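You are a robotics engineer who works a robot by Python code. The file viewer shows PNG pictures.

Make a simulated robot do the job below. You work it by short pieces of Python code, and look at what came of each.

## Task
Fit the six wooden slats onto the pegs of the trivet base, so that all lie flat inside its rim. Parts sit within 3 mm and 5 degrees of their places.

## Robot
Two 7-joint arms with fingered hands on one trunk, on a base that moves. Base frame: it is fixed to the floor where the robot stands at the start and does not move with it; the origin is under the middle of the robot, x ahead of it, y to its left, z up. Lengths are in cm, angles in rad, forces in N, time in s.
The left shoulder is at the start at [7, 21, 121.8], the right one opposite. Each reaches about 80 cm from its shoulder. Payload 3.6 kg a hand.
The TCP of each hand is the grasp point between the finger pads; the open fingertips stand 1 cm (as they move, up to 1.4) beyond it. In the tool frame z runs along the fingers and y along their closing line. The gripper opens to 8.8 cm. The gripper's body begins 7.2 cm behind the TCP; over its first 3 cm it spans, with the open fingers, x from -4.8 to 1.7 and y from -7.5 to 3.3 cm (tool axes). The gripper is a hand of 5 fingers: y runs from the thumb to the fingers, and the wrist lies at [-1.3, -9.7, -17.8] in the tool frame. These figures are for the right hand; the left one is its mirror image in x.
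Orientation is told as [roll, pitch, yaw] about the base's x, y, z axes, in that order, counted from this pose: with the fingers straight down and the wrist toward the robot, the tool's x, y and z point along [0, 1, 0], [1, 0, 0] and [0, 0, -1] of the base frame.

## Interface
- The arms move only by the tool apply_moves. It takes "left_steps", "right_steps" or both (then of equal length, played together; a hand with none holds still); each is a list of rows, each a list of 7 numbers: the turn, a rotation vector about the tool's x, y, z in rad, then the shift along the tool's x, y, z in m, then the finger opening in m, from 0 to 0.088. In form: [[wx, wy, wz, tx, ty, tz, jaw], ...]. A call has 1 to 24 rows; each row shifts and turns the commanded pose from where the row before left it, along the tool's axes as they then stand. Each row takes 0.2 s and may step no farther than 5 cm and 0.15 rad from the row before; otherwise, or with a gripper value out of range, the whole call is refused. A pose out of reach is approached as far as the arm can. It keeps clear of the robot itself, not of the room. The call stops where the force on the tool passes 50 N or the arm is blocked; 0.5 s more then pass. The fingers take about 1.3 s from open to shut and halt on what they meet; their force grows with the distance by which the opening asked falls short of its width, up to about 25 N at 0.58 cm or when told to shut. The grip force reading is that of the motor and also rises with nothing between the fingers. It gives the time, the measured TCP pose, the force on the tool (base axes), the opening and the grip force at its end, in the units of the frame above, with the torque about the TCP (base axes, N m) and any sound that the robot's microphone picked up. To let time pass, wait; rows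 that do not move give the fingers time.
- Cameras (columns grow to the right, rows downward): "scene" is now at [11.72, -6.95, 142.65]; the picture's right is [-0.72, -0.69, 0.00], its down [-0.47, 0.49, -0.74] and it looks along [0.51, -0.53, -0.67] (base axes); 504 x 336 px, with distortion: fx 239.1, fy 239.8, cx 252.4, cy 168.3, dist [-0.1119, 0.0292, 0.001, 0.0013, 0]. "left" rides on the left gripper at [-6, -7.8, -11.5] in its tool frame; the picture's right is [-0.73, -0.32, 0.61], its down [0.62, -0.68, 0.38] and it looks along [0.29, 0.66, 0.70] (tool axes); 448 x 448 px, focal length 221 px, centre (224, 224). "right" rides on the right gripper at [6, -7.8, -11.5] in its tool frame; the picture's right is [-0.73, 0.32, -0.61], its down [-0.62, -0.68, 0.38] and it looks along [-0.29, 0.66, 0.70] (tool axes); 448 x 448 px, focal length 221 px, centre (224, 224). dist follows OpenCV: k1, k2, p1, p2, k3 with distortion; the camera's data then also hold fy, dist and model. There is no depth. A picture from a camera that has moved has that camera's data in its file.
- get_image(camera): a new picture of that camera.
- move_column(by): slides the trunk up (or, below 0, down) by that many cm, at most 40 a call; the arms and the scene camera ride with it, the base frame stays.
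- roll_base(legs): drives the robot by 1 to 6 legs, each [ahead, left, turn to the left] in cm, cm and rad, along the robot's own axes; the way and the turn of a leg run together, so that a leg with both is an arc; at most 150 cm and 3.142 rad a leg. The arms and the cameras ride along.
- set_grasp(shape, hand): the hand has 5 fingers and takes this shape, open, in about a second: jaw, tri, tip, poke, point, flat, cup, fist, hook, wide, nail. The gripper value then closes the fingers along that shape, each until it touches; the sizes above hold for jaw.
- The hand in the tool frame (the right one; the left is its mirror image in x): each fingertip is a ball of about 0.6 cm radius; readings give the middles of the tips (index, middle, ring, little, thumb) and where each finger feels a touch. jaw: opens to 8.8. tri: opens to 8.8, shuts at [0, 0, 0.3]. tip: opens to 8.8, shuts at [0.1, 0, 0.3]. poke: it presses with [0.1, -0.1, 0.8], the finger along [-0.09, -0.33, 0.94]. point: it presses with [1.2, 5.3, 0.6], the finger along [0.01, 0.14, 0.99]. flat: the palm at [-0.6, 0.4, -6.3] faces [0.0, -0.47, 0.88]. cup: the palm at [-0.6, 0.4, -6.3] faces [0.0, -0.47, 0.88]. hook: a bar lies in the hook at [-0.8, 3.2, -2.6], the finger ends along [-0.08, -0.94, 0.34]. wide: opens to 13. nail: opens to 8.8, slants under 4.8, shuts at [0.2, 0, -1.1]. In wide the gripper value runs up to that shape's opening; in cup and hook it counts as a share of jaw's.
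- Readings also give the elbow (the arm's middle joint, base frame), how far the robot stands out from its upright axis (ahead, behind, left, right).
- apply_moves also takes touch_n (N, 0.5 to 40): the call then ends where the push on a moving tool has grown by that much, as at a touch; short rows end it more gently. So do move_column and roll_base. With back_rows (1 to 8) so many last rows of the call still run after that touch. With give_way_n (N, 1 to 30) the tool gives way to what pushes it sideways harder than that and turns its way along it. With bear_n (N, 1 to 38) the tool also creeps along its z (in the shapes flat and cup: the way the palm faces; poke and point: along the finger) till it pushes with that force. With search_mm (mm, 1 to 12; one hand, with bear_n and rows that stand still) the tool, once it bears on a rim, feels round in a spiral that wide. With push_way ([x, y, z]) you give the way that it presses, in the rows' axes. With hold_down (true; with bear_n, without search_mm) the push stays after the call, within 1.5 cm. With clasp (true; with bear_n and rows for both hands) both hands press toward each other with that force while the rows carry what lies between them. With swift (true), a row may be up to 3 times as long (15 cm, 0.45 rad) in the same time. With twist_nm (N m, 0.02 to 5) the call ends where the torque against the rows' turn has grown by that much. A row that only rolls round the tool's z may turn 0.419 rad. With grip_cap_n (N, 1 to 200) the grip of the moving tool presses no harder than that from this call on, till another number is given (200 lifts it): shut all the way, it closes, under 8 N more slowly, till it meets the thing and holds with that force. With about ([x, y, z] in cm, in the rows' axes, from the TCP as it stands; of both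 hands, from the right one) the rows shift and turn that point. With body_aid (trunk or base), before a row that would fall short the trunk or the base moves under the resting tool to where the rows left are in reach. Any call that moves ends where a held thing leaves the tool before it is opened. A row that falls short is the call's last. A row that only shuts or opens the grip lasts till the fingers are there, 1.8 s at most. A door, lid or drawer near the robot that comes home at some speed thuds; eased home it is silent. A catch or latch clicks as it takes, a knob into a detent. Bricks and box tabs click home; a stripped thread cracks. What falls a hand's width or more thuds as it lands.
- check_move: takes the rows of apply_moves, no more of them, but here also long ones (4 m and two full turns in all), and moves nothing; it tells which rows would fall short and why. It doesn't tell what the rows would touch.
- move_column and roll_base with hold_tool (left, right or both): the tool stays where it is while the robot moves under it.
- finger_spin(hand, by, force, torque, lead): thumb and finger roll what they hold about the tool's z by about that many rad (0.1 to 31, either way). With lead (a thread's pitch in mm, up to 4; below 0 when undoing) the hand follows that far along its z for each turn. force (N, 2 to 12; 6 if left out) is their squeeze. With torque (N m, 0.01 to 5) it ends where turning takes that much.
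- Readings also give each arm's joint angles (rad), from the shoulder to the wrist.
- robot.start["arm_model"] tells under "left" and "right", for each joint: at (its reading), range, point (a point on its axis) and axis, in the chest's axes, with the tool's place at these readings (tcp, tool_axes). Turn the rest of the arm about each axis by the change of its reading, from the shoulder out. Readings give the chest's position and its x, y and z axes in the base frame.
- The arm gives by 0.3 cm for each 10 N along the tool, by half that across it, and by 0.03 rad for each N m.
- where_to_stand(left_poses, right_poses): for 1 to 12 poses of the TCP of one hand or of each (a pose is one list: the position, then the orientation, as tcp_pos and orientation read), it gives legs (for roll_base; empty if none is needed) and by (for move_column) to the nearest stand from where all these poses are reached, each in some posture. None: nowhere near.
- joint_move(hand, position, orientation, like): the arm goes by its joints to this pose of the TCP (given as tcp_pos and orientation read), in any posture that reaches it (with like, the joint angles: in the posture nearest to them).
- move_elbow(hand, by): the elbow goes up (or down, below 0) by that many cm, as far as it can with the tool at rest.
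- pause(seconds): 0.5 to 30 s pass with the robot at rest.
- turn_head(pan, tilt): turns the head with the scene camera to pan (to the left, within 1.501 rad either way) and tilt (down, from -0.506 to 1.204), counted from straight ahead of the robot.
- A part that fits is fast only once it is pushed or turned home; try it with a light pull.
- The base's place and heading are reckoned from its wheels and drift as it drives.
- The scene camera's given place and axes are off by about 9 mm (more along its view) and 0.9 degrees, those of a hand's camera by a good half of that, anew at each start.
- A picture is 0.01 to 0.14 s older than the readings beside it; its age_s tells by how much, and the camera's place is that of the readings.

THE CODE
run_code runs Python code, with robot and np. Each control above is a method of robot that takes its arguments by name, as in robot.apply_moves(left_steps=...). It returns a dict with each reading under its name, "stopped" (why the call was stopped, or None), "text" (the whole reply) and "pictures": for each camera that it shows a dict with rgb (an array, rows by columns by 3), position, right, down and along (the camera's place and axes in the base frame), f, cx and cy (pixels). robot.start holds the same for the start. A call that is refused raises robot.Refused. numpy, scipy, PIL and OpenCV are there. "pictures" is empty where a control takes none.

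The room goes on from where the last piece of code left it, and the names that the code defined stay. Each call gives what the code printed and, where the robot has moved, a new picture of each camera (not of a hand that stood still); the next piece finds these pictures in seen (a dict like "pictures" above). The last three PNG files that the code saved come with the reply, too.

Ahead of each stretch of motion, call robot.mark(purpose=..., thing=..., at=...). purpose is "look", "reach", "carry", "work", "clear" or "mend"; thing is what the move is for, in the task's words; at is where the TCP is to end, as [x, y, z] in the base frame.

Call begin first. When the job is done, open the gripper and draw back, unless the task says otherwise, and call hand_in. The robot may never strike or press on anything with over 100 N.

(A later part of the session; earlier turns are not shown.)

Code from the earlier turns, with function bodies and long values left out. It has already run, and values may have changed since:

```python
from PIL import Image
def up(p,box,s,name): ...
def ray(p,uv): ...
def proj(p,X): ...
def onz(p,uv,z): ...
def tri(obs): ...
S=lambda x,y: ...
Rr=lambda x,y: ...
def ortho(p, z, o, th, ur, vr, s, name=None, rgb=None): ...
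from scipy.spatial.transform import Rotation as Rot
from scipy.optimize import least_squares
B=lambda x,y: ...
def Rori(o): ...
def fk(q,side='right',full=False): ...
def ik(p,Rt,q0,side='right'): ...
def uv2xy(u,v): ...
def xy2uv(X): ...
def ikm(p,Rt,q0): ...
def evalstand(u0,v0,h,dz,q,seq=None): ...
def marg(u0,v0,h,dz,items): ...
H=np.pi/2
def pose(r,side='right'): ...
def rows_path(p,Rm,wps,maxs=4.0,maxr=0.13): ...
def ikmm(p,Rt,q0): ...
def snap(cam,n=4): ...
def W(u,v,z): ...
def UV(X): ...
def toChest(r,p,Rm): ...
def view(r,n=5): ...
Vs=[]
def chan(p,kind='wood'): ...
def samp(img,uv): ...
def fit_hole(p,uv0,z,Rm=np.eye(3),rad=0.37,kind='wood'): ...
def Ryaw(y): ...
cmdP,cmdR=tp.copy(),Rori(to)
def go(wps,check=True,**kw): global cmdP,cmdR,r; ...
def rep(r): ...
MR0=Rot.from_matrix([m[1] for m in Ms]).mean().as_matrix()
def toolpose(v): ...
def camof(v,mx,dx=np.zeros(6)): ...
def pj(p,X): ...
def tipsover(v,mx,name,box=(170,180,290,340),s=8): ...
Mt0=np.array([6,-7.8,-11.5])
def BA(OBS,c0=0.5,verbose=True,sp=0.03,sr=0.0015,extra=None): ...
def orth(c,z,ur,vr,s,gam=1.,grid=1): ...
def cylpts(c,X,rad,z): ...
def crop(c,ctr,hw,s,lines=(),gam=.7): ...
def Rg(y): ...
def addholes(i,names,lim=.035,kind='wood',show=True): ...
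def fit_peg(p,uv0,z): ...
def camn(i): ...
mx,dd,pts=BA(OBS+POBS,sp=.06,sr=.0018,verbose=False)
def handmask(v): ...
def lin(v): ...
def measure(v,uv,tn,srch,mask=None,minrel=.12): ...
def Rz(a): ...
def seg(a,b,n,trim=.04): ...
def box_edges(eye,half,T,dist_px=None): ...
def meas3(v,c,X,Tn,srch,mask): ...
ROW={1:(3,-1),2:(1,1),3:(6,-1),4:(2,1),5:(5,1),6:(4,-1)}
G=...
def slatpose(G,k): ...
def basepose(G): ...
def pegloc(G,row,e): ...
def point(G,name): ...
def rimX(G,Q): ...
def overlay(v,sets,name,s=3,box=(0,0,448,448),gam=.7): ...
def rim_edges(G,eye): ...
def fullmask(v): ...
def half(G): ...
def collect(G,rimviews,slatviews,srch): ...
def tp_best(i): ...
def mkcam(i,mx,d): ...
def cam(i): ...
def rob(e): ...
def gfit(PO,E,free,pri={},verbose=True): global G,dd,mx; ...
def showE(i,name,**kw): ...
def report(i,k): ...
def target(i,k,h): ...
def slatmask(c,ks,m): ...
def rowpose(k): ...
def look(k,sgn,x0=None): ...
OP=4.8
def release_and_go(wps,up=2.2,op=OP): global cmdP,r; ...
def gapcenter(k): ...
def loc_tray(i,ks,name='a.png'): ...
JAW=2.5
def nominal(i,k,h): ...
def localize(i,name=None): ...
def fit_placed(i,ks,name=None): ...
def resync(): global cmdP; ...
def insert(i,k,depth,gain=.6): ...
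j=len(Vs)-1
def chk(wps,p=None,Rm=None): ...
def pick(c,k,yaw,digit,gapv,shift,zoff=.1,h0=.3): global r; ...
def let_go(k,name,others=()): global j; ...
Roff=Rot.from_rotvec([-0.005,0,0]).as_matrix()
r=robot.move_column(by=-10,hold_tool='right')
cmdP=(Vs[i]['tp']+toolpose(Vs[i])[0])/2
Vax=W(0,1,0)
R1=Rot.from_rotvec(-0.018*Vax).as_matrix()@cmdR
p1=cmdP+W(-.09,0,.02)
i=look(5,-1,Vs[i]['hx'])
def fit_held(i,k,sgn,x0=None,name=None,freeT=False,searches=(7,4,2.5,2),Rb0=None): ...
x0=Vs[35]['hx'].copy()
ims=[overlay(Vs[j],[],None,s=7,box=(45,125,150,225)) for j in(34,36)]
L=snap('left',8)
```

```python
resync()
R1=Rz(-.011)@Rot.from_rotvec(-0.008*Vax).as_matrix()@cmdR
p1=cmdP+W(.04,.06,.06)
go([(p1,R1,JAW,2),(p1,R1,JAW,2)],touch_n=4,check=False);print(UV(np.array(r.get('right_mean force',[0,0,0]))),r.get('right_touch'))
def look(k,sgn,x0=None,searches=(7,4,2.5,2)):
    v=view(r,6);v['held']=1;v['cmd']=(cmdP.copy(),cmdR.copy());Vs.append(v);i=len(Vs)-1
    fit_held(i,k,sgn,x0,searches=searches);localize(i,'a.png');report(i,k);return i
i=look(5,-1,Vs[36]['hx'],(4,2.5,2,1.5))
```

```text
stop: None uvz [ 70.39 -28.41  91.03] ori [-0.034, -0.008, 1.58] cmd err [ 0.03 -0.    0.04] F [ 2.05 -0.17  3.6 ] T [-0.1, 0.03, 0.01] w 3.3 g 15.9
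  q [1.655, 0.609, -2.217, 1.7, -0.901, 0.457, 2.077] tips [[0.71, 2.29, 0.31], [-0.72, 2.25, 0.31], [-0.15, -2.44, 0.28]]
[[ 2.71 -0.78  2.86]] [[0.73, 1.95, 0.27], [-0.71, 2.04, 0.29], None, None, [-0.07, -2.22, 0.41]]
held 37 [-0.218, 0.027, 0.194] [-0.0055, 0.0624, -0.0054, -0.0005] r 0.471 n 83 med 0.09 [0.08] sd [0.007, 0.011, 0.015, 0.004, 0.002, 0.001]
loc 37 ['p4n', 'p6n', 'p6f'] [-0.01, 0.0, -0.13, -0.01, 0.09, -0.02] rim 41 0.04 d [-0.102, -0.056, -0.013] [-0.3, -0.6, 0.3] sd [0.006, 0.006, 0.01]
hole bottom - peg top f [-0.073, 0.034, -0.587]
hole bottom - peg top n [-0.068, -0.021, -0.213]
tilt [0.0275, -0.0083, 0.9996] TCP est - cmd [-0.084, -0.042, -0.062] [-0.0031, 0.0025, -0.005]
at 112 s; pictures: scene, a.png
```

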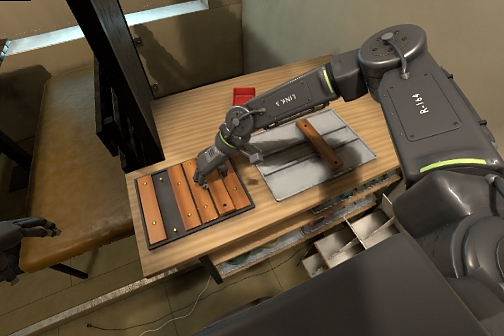

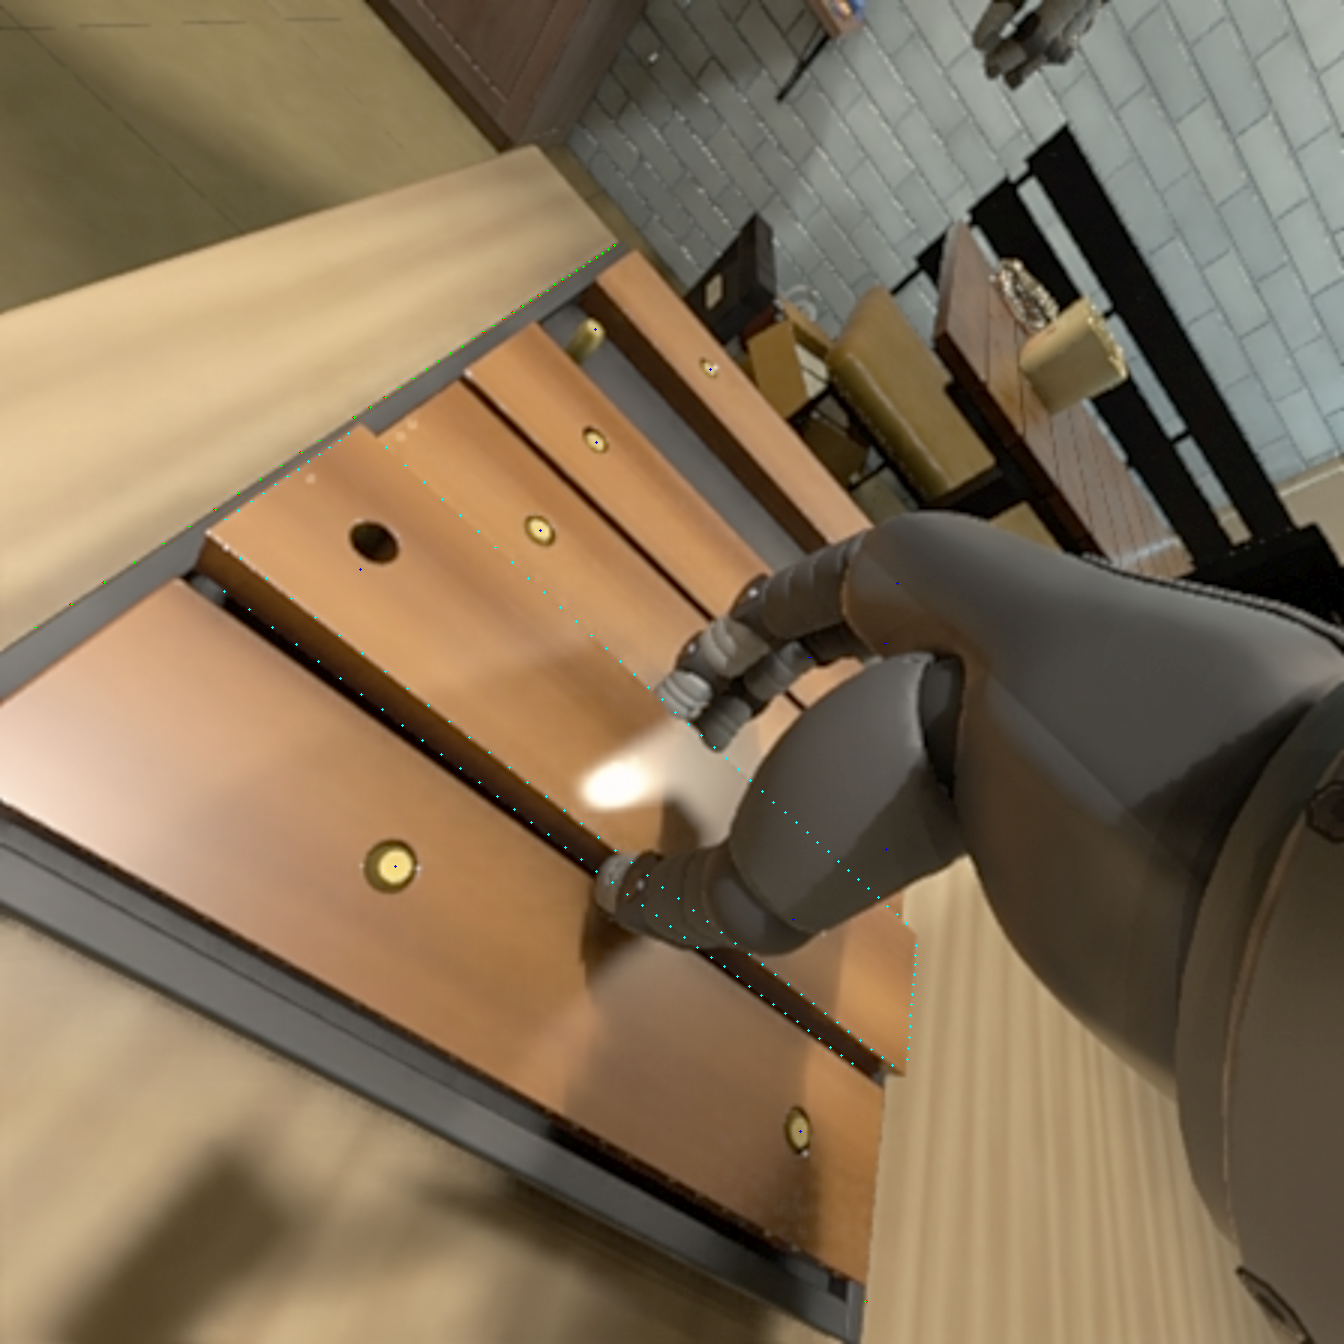

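```python
let_go(5,'fifth wooden slat',[6,3])
L=snap('left',8);up(L,(200,10,370,200),7,'c.png')
```

```text
stop: None uvz [ 70.34 -29.9   94.4 ] ori [-0.034, -0.008, 1.582] cmd err [ 0.06  0.05 -0.03] F [ 0.95  0.31 -0.2 ] T [0.02, 0.02, 0.0] w 4.77 g 0.2
  q [1.744, 0.672, -2.215, 1.759, -0.887, 0.518, 2.091] tips [[0.69, 3.03, 0.28], [-0.71, 2.99, 0.2], [-0.07, -3.08, 0.23]]
loc 38 ['p5n', 'p6n'] [0.03, 0.08, -0.02, 0.04] rim 87 0.08 d [-0.073, 0.055, 0.023] [0.7, 0.5, -0.3] sd [0.009, 0.01, 0.022]
slat 5 row 5 off [-0.04, -0.04, 0.04] deg [-0.8, -0.4, -0.1] n 98 med 0.08
slat 6 row 4 off [0.03, 0.01, -0.03] deg [-0.2, -0.1, -0.1] n 82 med 0.05
slat 3 row 6 off [-0.04, -0.02, -0.0] deg [0.3, -0.7, -0.2] n 89 med 0.10
at 115 s; pictures: scene, right, b.png, c.png
```

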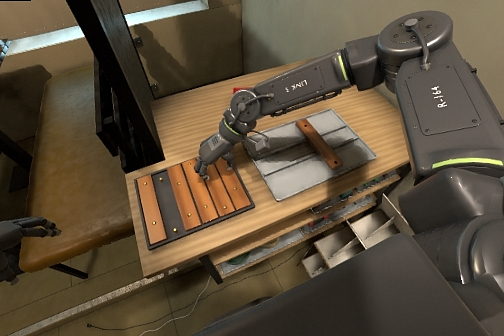

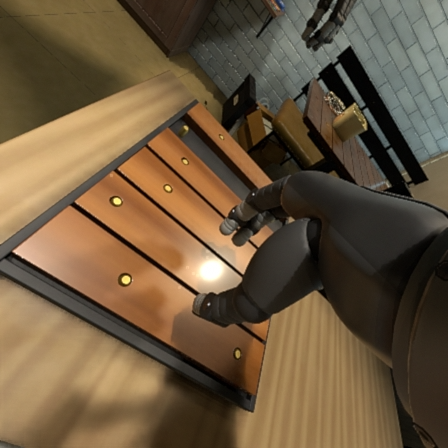

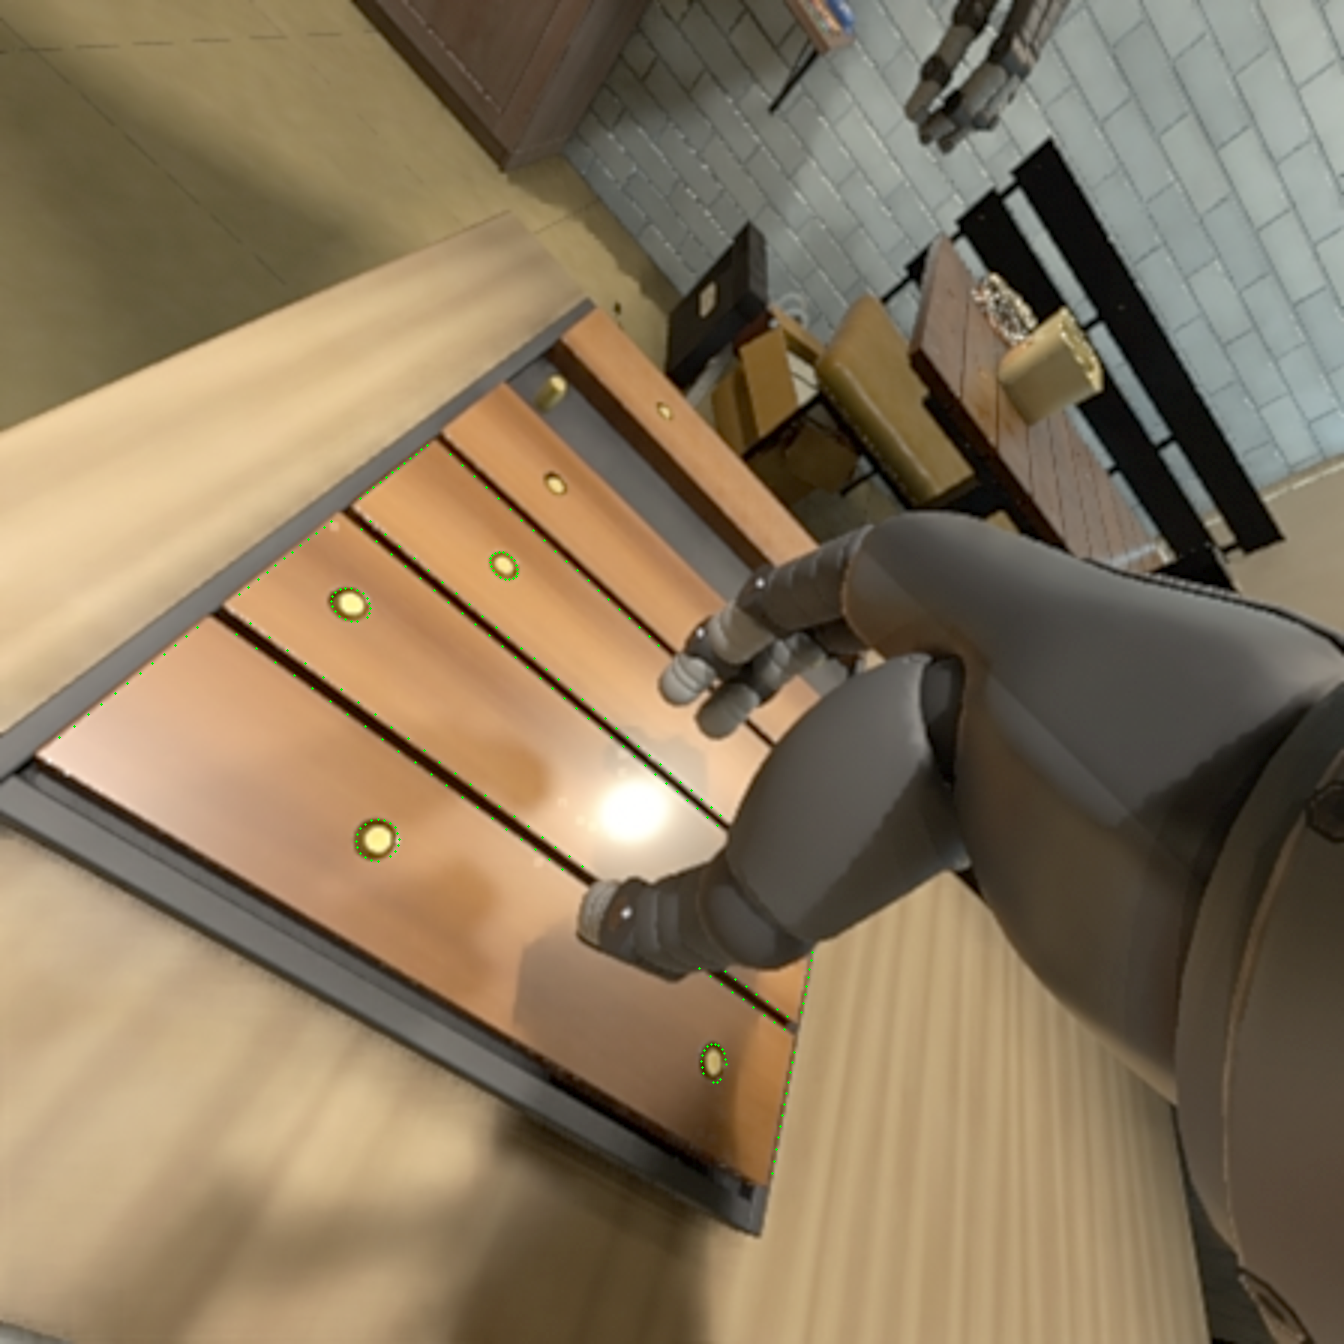

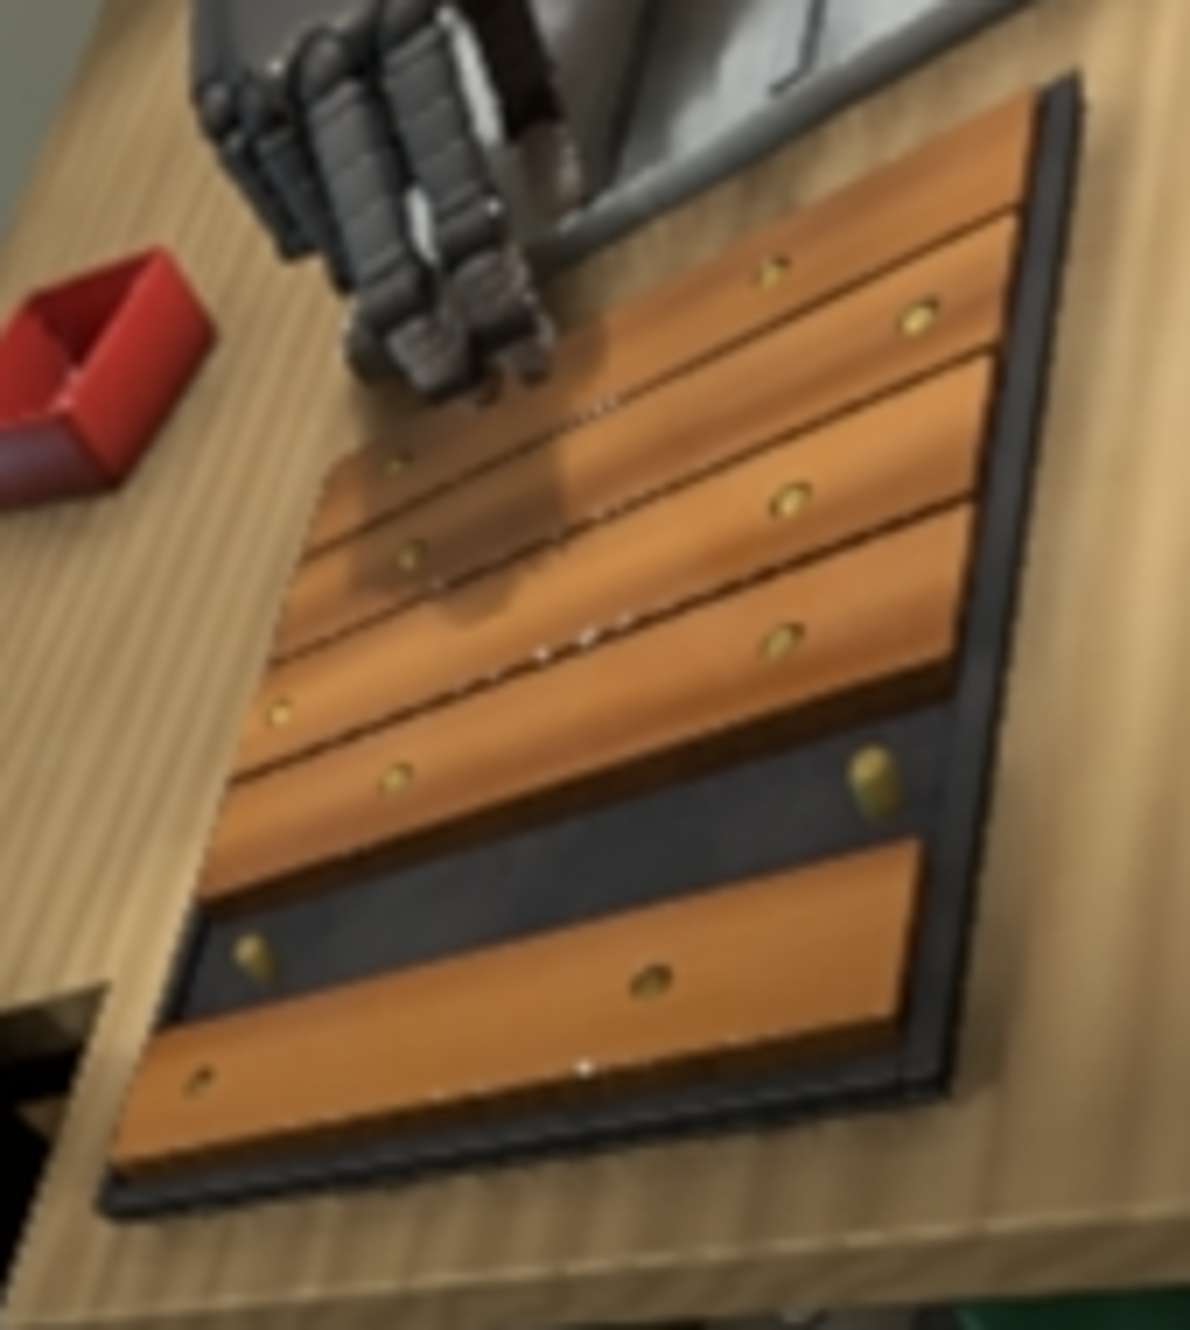

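```python
cmdR=Rot.from_matrix([cmdR,cam(j)['RT']]).mean().as_matrix()
robot.mark(purpose='reach',thing='fourth wooden slat',at=[float(a) for a in W(G['u4'],G['v4'],90.8)])
if go([(W(70.8,-36,95),Rg(H+.015),OP),(W(G['u4'],G['v4']+5,94.6),Rg(H+G['y4']),OP),(W(G['u4'],G['v4'],92.8),Rg(H+G['y4']),OP,2)],maxs=4.5):
    Vs.append(view(r));c=loc_tray(len(Vs)-1,[4]);print(G['u4'],G['v4'],G['y4'])
```

```text
stop: None uvz [ 71.05 -61.91  92.69] ori [-0.003, -0.003, 1.588] cmd err [-0.06 -0.01 -0.11] F [ 0.22 -0.35 -0.2 ] T [0.01, 0.0, -0.03] w 4.77 g 0.0
  q [1.546, 1.108, -2.049, 1.152, -0.665, 1.222, 1.26] tips [[0.69, 3.03, 0.28], [-0.71, 2.99, 0.2], [-0.07, -3.08, 0.23]]
d [-0.06 -0.01  0.02] [0.9 0.7 0.1] {4: [0.015, 0.014, -0.001]} [(107, 0.25)]
TCP [ 71.07 -61.87  92.71] est-cmd [-0.04  0.04 -0.09] [-0.0026, -0.001, -0.0061] tips [[70.33, -58.85, 92.44], [71.73, -58.87, 92.52], [71.19, -64.95, 92.47]]
71.12441882315115 -61.89248420582867 0.021805717565004754
at 118 s; pictures: scene, right, a.png
```

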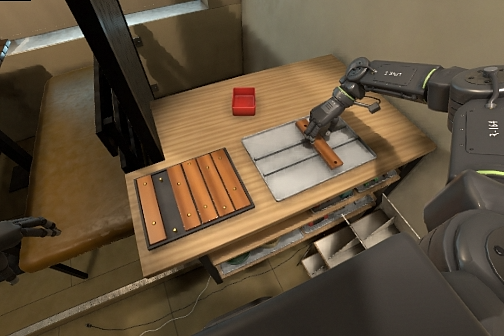

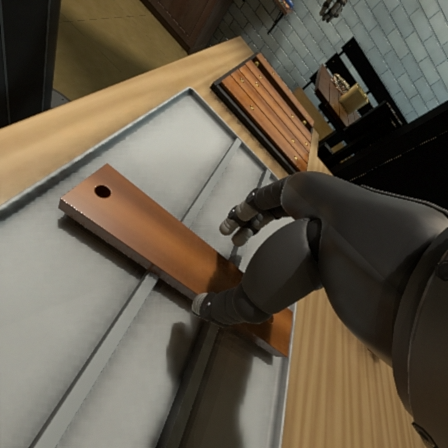

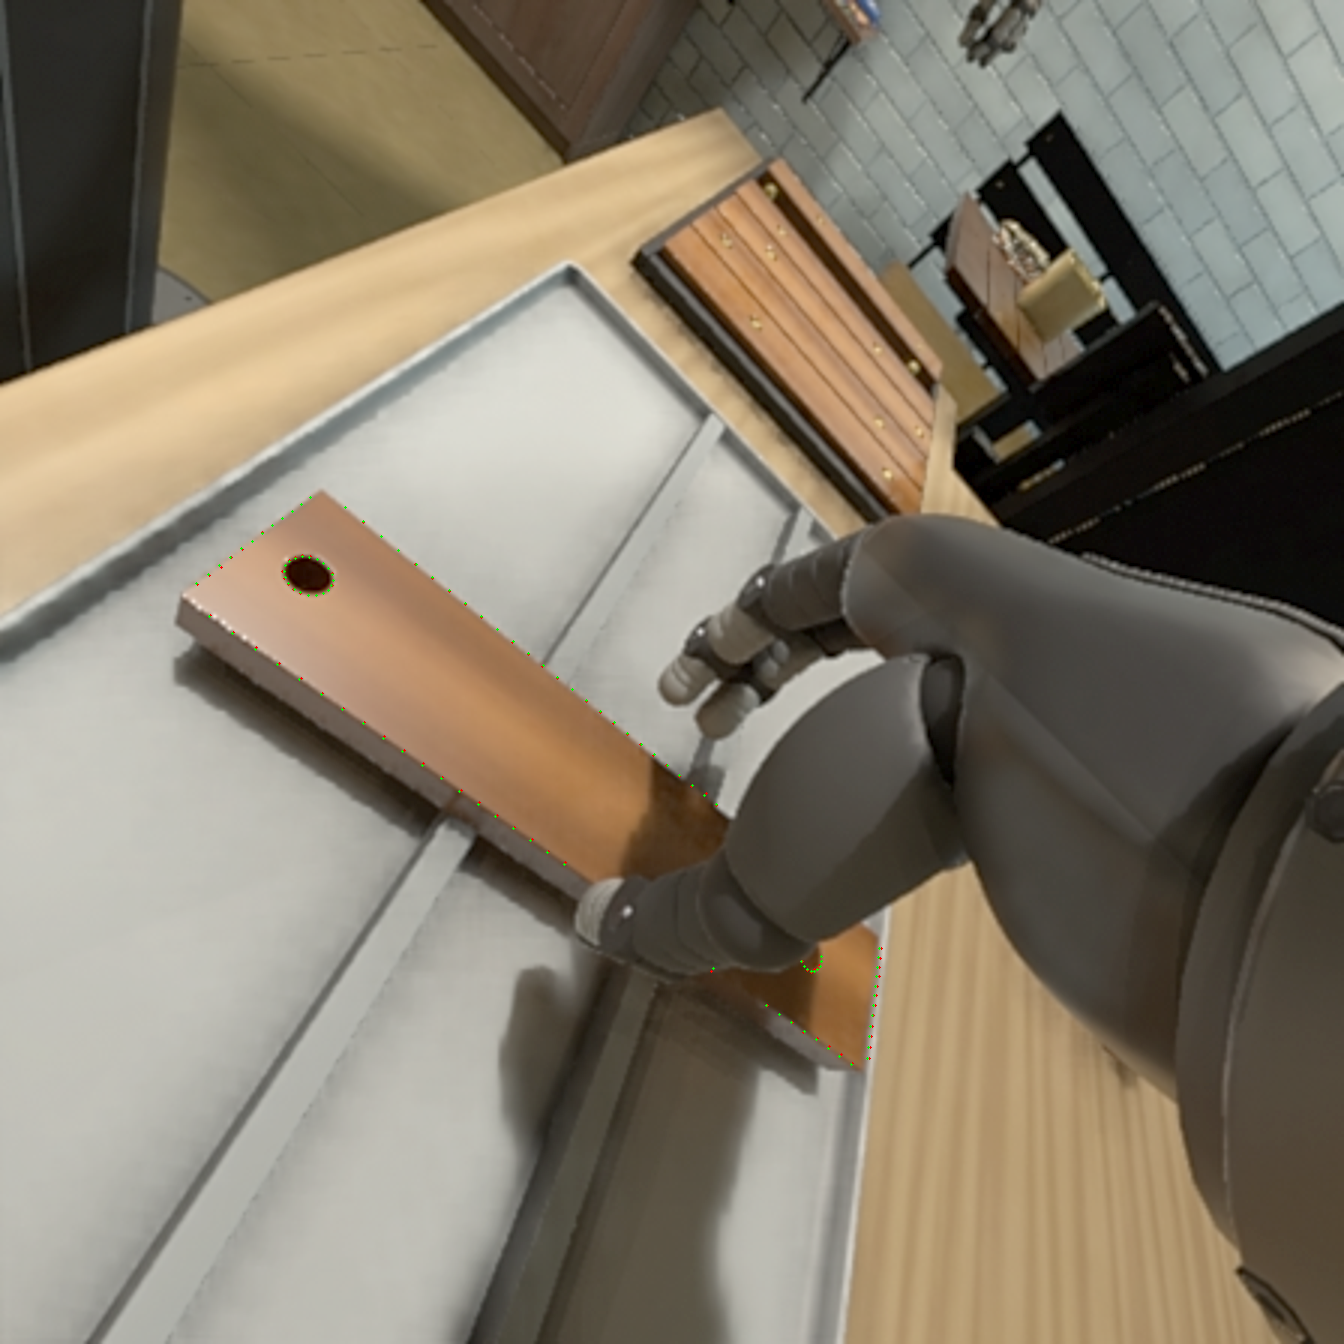

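```python
if pick(c,4,H,None,0,0,zoff=.05):
    v=view(r);v['held']=1;Vs.append(v);i=len(Vs)-1;fit_held(i,4,-1,name='a.png')
```

```text
stop: None uvz [ 71.15 -61.98  90.71] ori [0.0, -0.004, 1.597] cmd err [-0.01 -0.05 -0.14] F [-0.67 -0.22  0.  ] T [-0.01, 0.0, 0.01] w 4.77 g 0.1
  q [1.504, 1.068, -2.079, 1.096, -0.616, 1.203, 1.196] tips [[0.69, 3.03, 0.28], [-0.71, 2.99, 0.2], [-0.07, -3.08, 0.23]]
stop: None uvz [ 71.15 -61.97  90.76] ori [0.0, -0.004, 1.597] cmd err [-0.01 -0.04 -0.09] F [-0.13 -0.57  0.1 ] T [0.0, -0.06, -0.01] w 3.3 g 16.0
  q [1.506, 1.07, -2.079, 1.096, -0.616, 1.203, 1.197] tips [[0.7, 2.41, 0.3], [-0.85, 2.38, 0.23], [-0.02, -2.29, 0.26]]
[[0.73, 2.07, 0.37], [-0.86, 2.03, 0.32], None, None, [0.0, -1.93, 0.21]]
held 40 [0.029, 0.056, -0.01] [0.0139, 0.0027, 0.0185, 0.0002] r 0.473 n 97 med 0.11 [0.07] sd [0.013, 0.013, 0.019, 0.005, 0.003, 0.002]
at 121 s; pictures: scene, right, a.png
```

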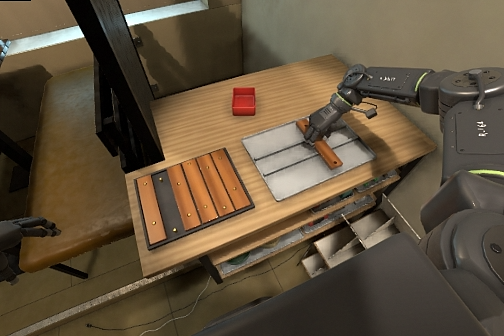

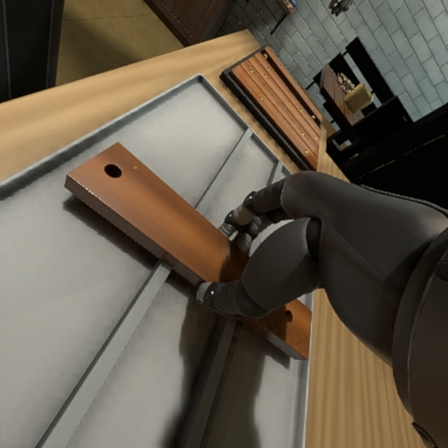

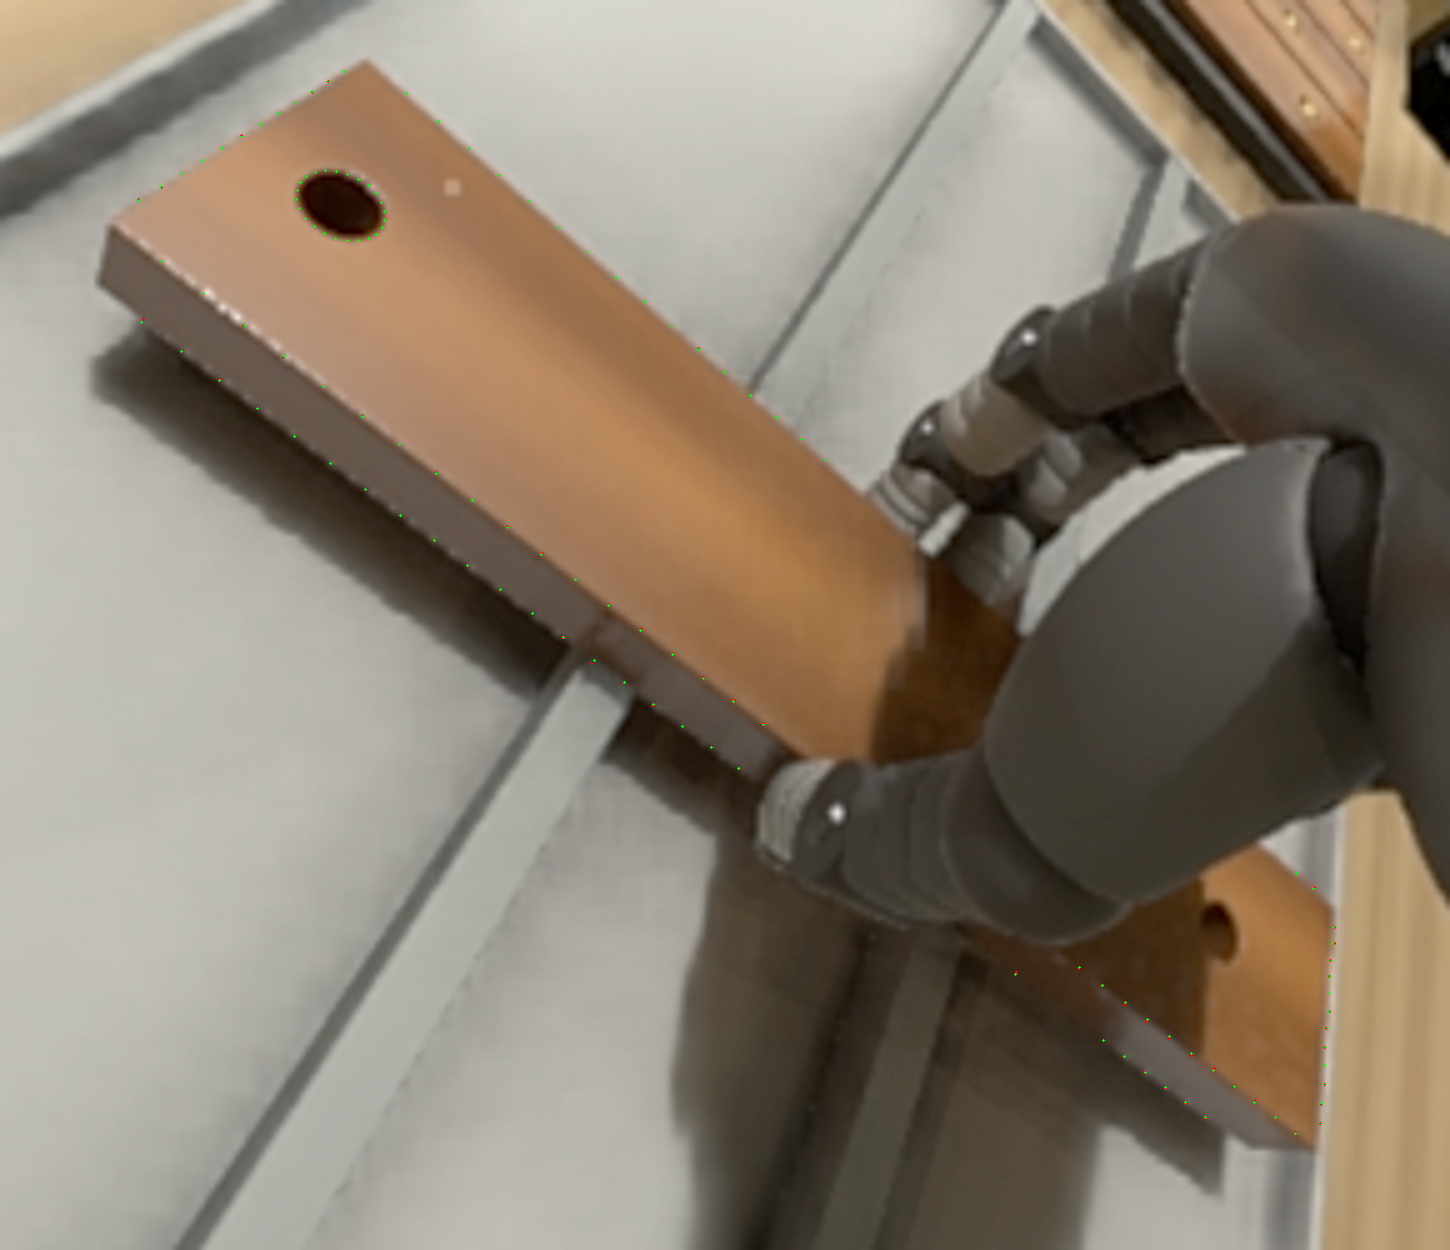

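```python
HELD=np.array([(172,540),(355,415),(962,912),(965,1095),(885,1095),(168,592)])/3
cmdP=(Vs[i]['tp']+toolpose(Vs[i])[0])/2
p1,R1=nominal(i,4,1.4);print(UV(p1));q0=UV(cmdP)[0];q1=UV(p1)[0]
robot.mark(purpose='carry',thing='fourth wooden slat',at=[float(a) for a in p1-[0,0,1.7]])
if go([(cmdP+W(0,.3,2.0),cmdR,JAW,2),(W(q0[0],q0[1]+5,94.3),cmdR,JAW),(W(q1[0],q1[1]-4,94.0),R1,JAW),(p1,R1,JAW,2)]):
    i=look(4,-1,Vs[i]['hx'],(5,3,2,1.5))
```

```text
[[ 70.43 -15.27  92.57]]
stop: None uvz [ 70.25 -15.18  92.48] ori [-0.004, -0.016, 1.599] cmd err [-0.18  0.1  -0.09] F [-0.6  -0.09 -0.1 ] T [0.0, -0.02, -0.02] w 3.3 g 16.9
  q [1.679, 0.23, -2.208, 1.539, -0.822, 0.403, 2.274] tips [[0.7, 2.41, 0.3], [-0.75, 2.38, 0.31], [-0.02, -2.29, 0.26]]
held 41 [-0.009, 0.037, -0.023] [0.0172, -0.0092, -0.0008, -0.0001] r 0.468 n 94 med 0.10 [0.06] sd [0.01, 0.01, 0.014, 0.004, 0.002, 0.001]
loc 41 ['p3n', 'p3f', 'p4n'] [-0.04, 0.1, 0.08, 0.05, 0.0, -0.11] rim 7 0.04 d [0.001, 0.006, 0.017] [-0.1, -0.4, -0.5] sd [0.006, 0.007, 0.016]
hole bottom - peg top f [-0.089, 0.215, 1.473]
hole bottom - peg top n [-0.082, -0.047, 1.254]
tilt [-0.0138, 0.0066, 0.9999] TCP est - cmd [-0.141, 0.123, -0.039] [-0.0038, -0.0005, -0.0028]
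at 125 s; pictures: scene, right, a.png
```

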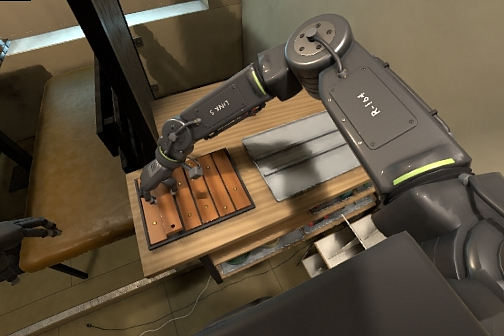

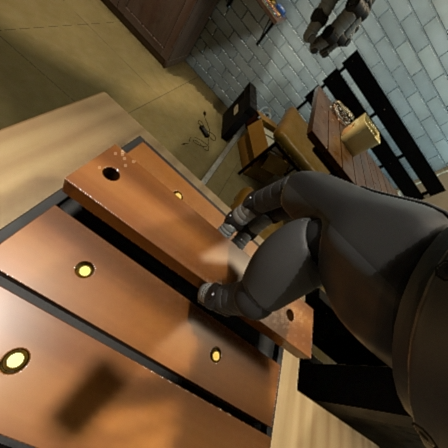

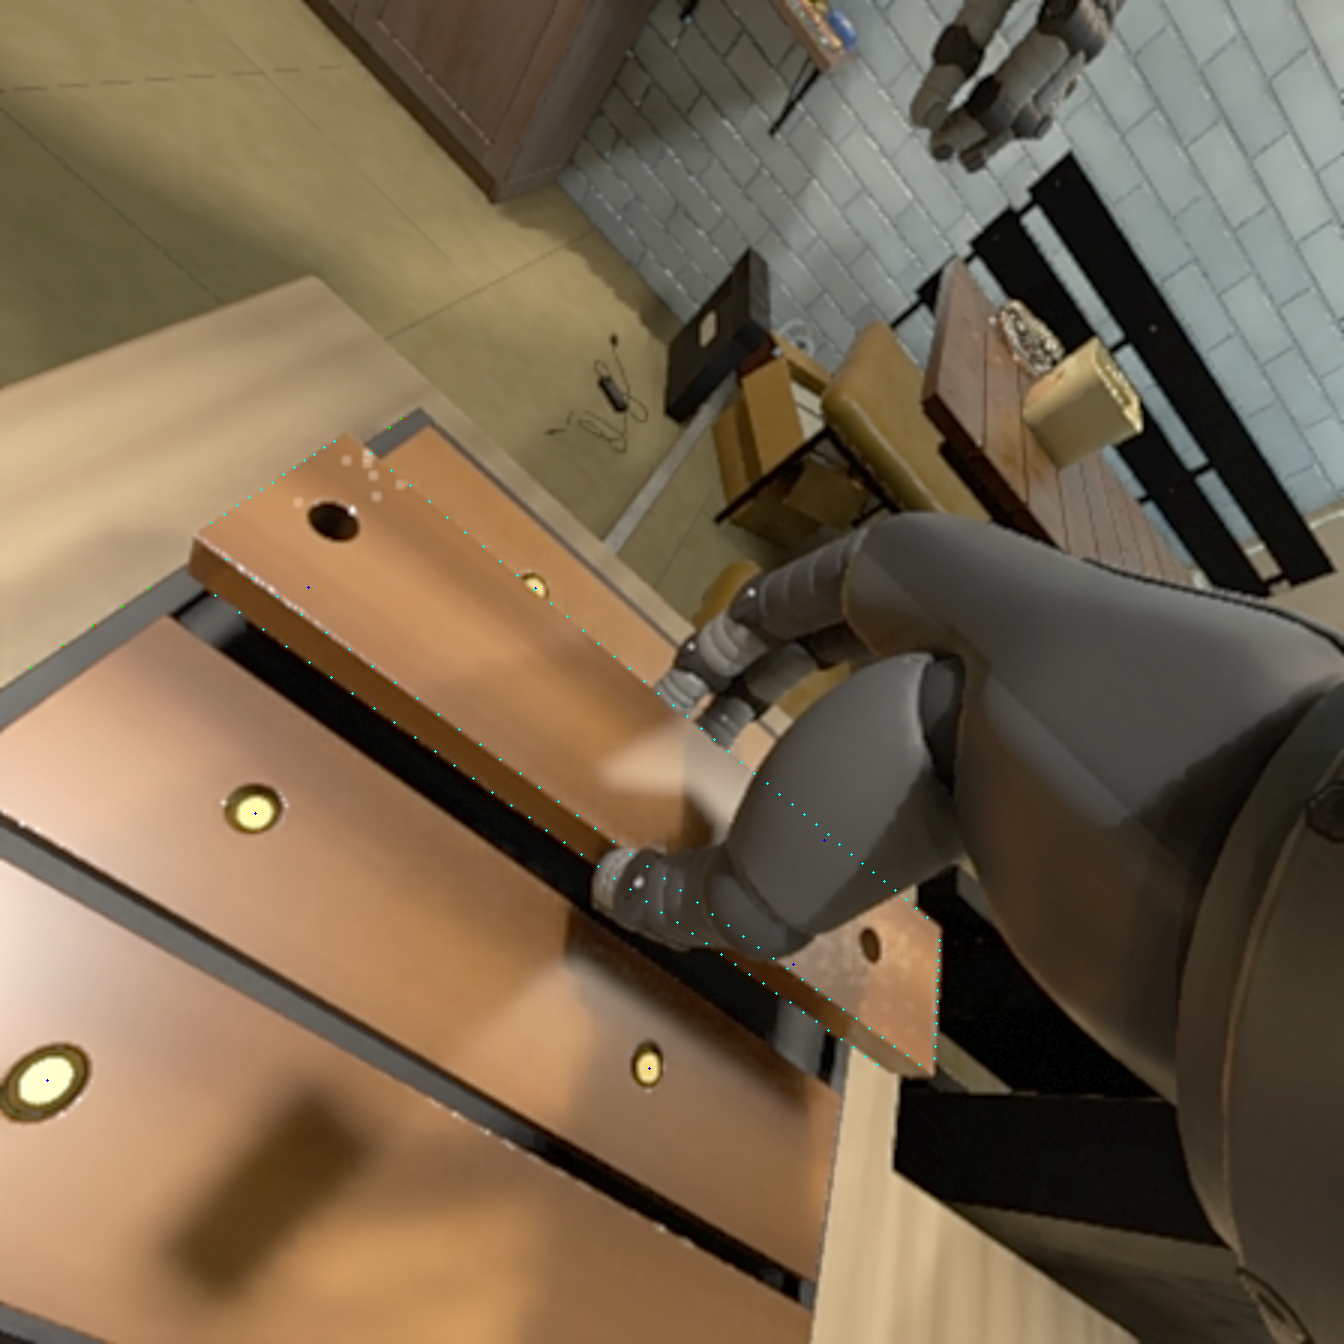

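```python
def target(i,k,h,roll=0.,du=0.,dv=0.):
    c=cam(i);t,R_=Vs[i]['hpose'];row,s=ROW[k];bt,bR=basepose(G)
    Rs=bR@Rot.from_rotvec([roll,0,0]).as_matrix()@np.diag([s,s,1.]);ts=bt+bR@[du,(3.5-row)*G['pitch']+dv,G['zp']+h]+Rs[:,2]*G['T']
    RT=Rs@R_.T;T=ts-RT@t
    return cmdP+T-c['T'],RT@c['RT'].T@cmdR
p1,R1=target(i,4,0.18,roll=-.025,du=-.01,dv=.01)
print('tips z rel TCP',(Vs[i]['tips'][[0,1,4]]@R1.T)[:,2])
go([(p1,R1,JAW,2)],touch_n=3,check=False)
i=look(4,-1,Vs[i]['hx'],(4,2.5,2,1.5))
```

```text
tips z rel TCP [-0.29 -0.32 -0.26]
stop: None uvz [ 70.5  -15.33  91.23] ori [0.008, 0.002, 1.578] cmd err [-0.02  0.01 -0.15] F [-0.09  0.29 -0.2 ] T [0.03, -0.01, 0.01] w 3.26 g 15.4
  q [1.655, 0.215, -2.22, 1.503, -0.817, 0.405, 2.278] tips [[0.7, 2.41, 0.3], [-0.76, 2.22, 0.24], [-0.06, -2.38, 0.15]]
held 42 [0.023, 0.021, -0.02] [0.0104, -0.012, 0.0174, -0.001] r 0.470 n 96 med 0.11 [0.13, 0.06] sd [0.01, 0.008, 0.011, 0.004, 0.002, 0.001]
loc 42 ['p1n', 'p3n', 'p3f', 'p4n'] [0.05, -0.02, -0.1, 0.21, 0.03, 0.07, 0.06, -0.08] rim 12 0.09 d [0.093, 0.001, 0.005] [0.4, -0.4, 0.2] sd [0.005, 0.006, 0.011]
hole bottom - peg top f [0.187, -0.3, 0.114]
hole bottom - peg top n [0.186, 0.023, 0.033]
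tilt [-0.0047, 0.0179, 0.9998] TCP est - cmd [0.081, -0.035, -0.138] [-0.0041, -0.0026, -0.0048]
at 127 s; pictures: scene, right, a.png
```

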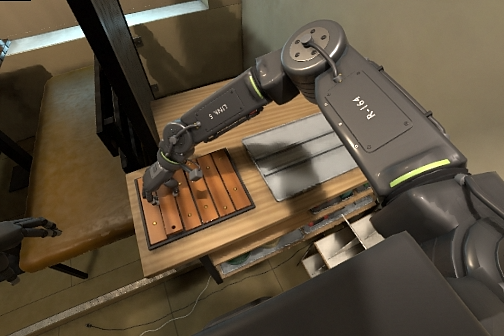

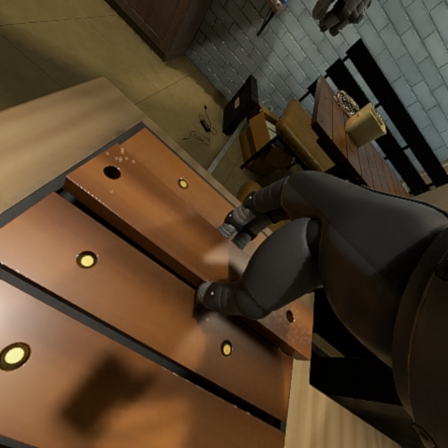

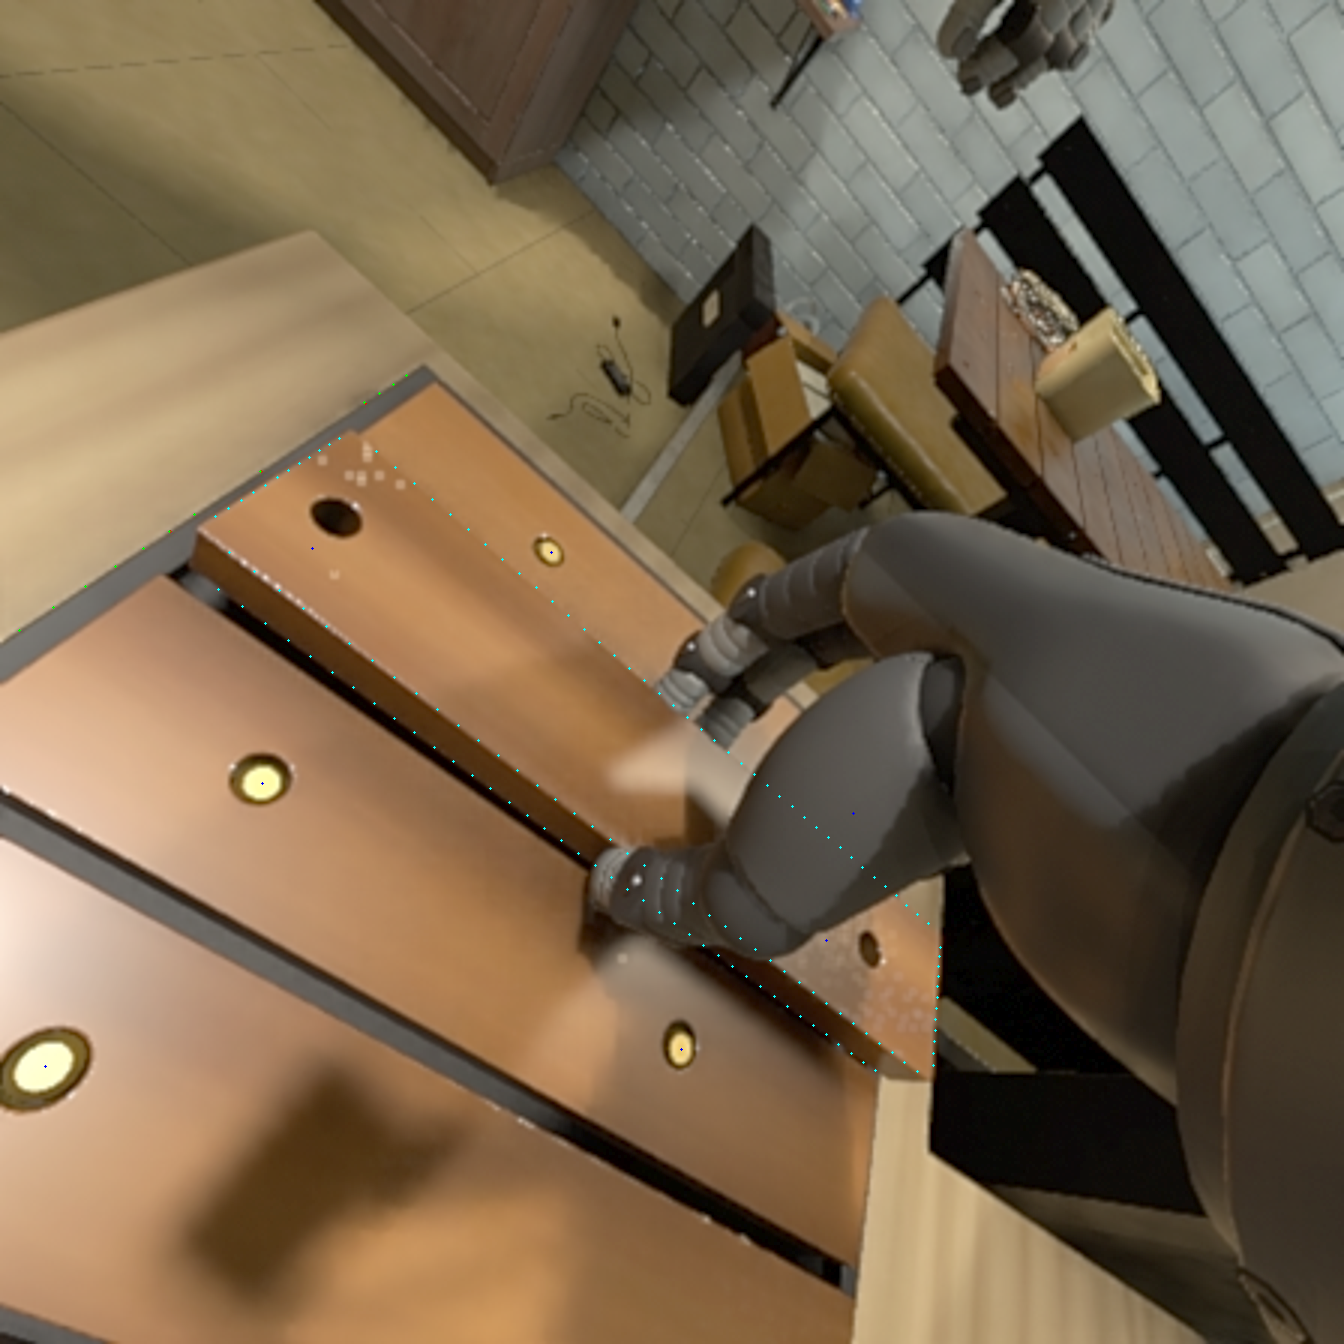

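```python
p1,R1=target(i,4,0.10,roll=-.02,du=-.01,dv=.01)
go([(p1,R1,JAW,2)],touch_n=3,check=False)
i=look(4,-1,Vs[i]['hx'],(4,2.5,2,1.5))
```

```text
stop: None uvz [ 70.45 -15.03  91.3 ] ori [0.008, 0.004, 1.6] cmd err [ 0.12  0.14 -0.1 ] F [-0.61 -0.72 -0.8 ] T [0.02, -0.02, -0.01] w 3.29 g 16.1
  q [1.649, 0.208, -2.21, 1.496, -0.817, 0.422, 2.262] tips [[0.66, 2.34, 0.3], [-0.76, 2.22, 0.24], [-0.1, -2.46, 0.2]]
held 43 [-0.002, -0.025, -0.062] [-0.0058, -0.0152, 0.0017, 0.0001] r 0.473 n 96 med 0.09 [0.07] sd [0.009, 0.009, 0.014, 0.004, 0.002, 0.001]
loc 43 ['p3n', 'p3f', 'p4n'] [-0.04, 0.09, 0.05, 0.03, 0.0, -0.09] rim 9 0.12 d [-0.091, 0.029, 0.025] [0.1, -0.0, -0.5] sd [0.005, 0.006, 0.014]
hole bottom - peg top f [0.012, 0.223, 0.192]
hole bottom - peg top n [0.017, -0.037, 0.077]
tilt [-0.0073, 0.0036, 1.0] TCP est - cmd [0.07, 0.087, -0.139] [-0.0052, -0.0067, -0.004]
at 128 s; pictures: scene, right, a.png
```

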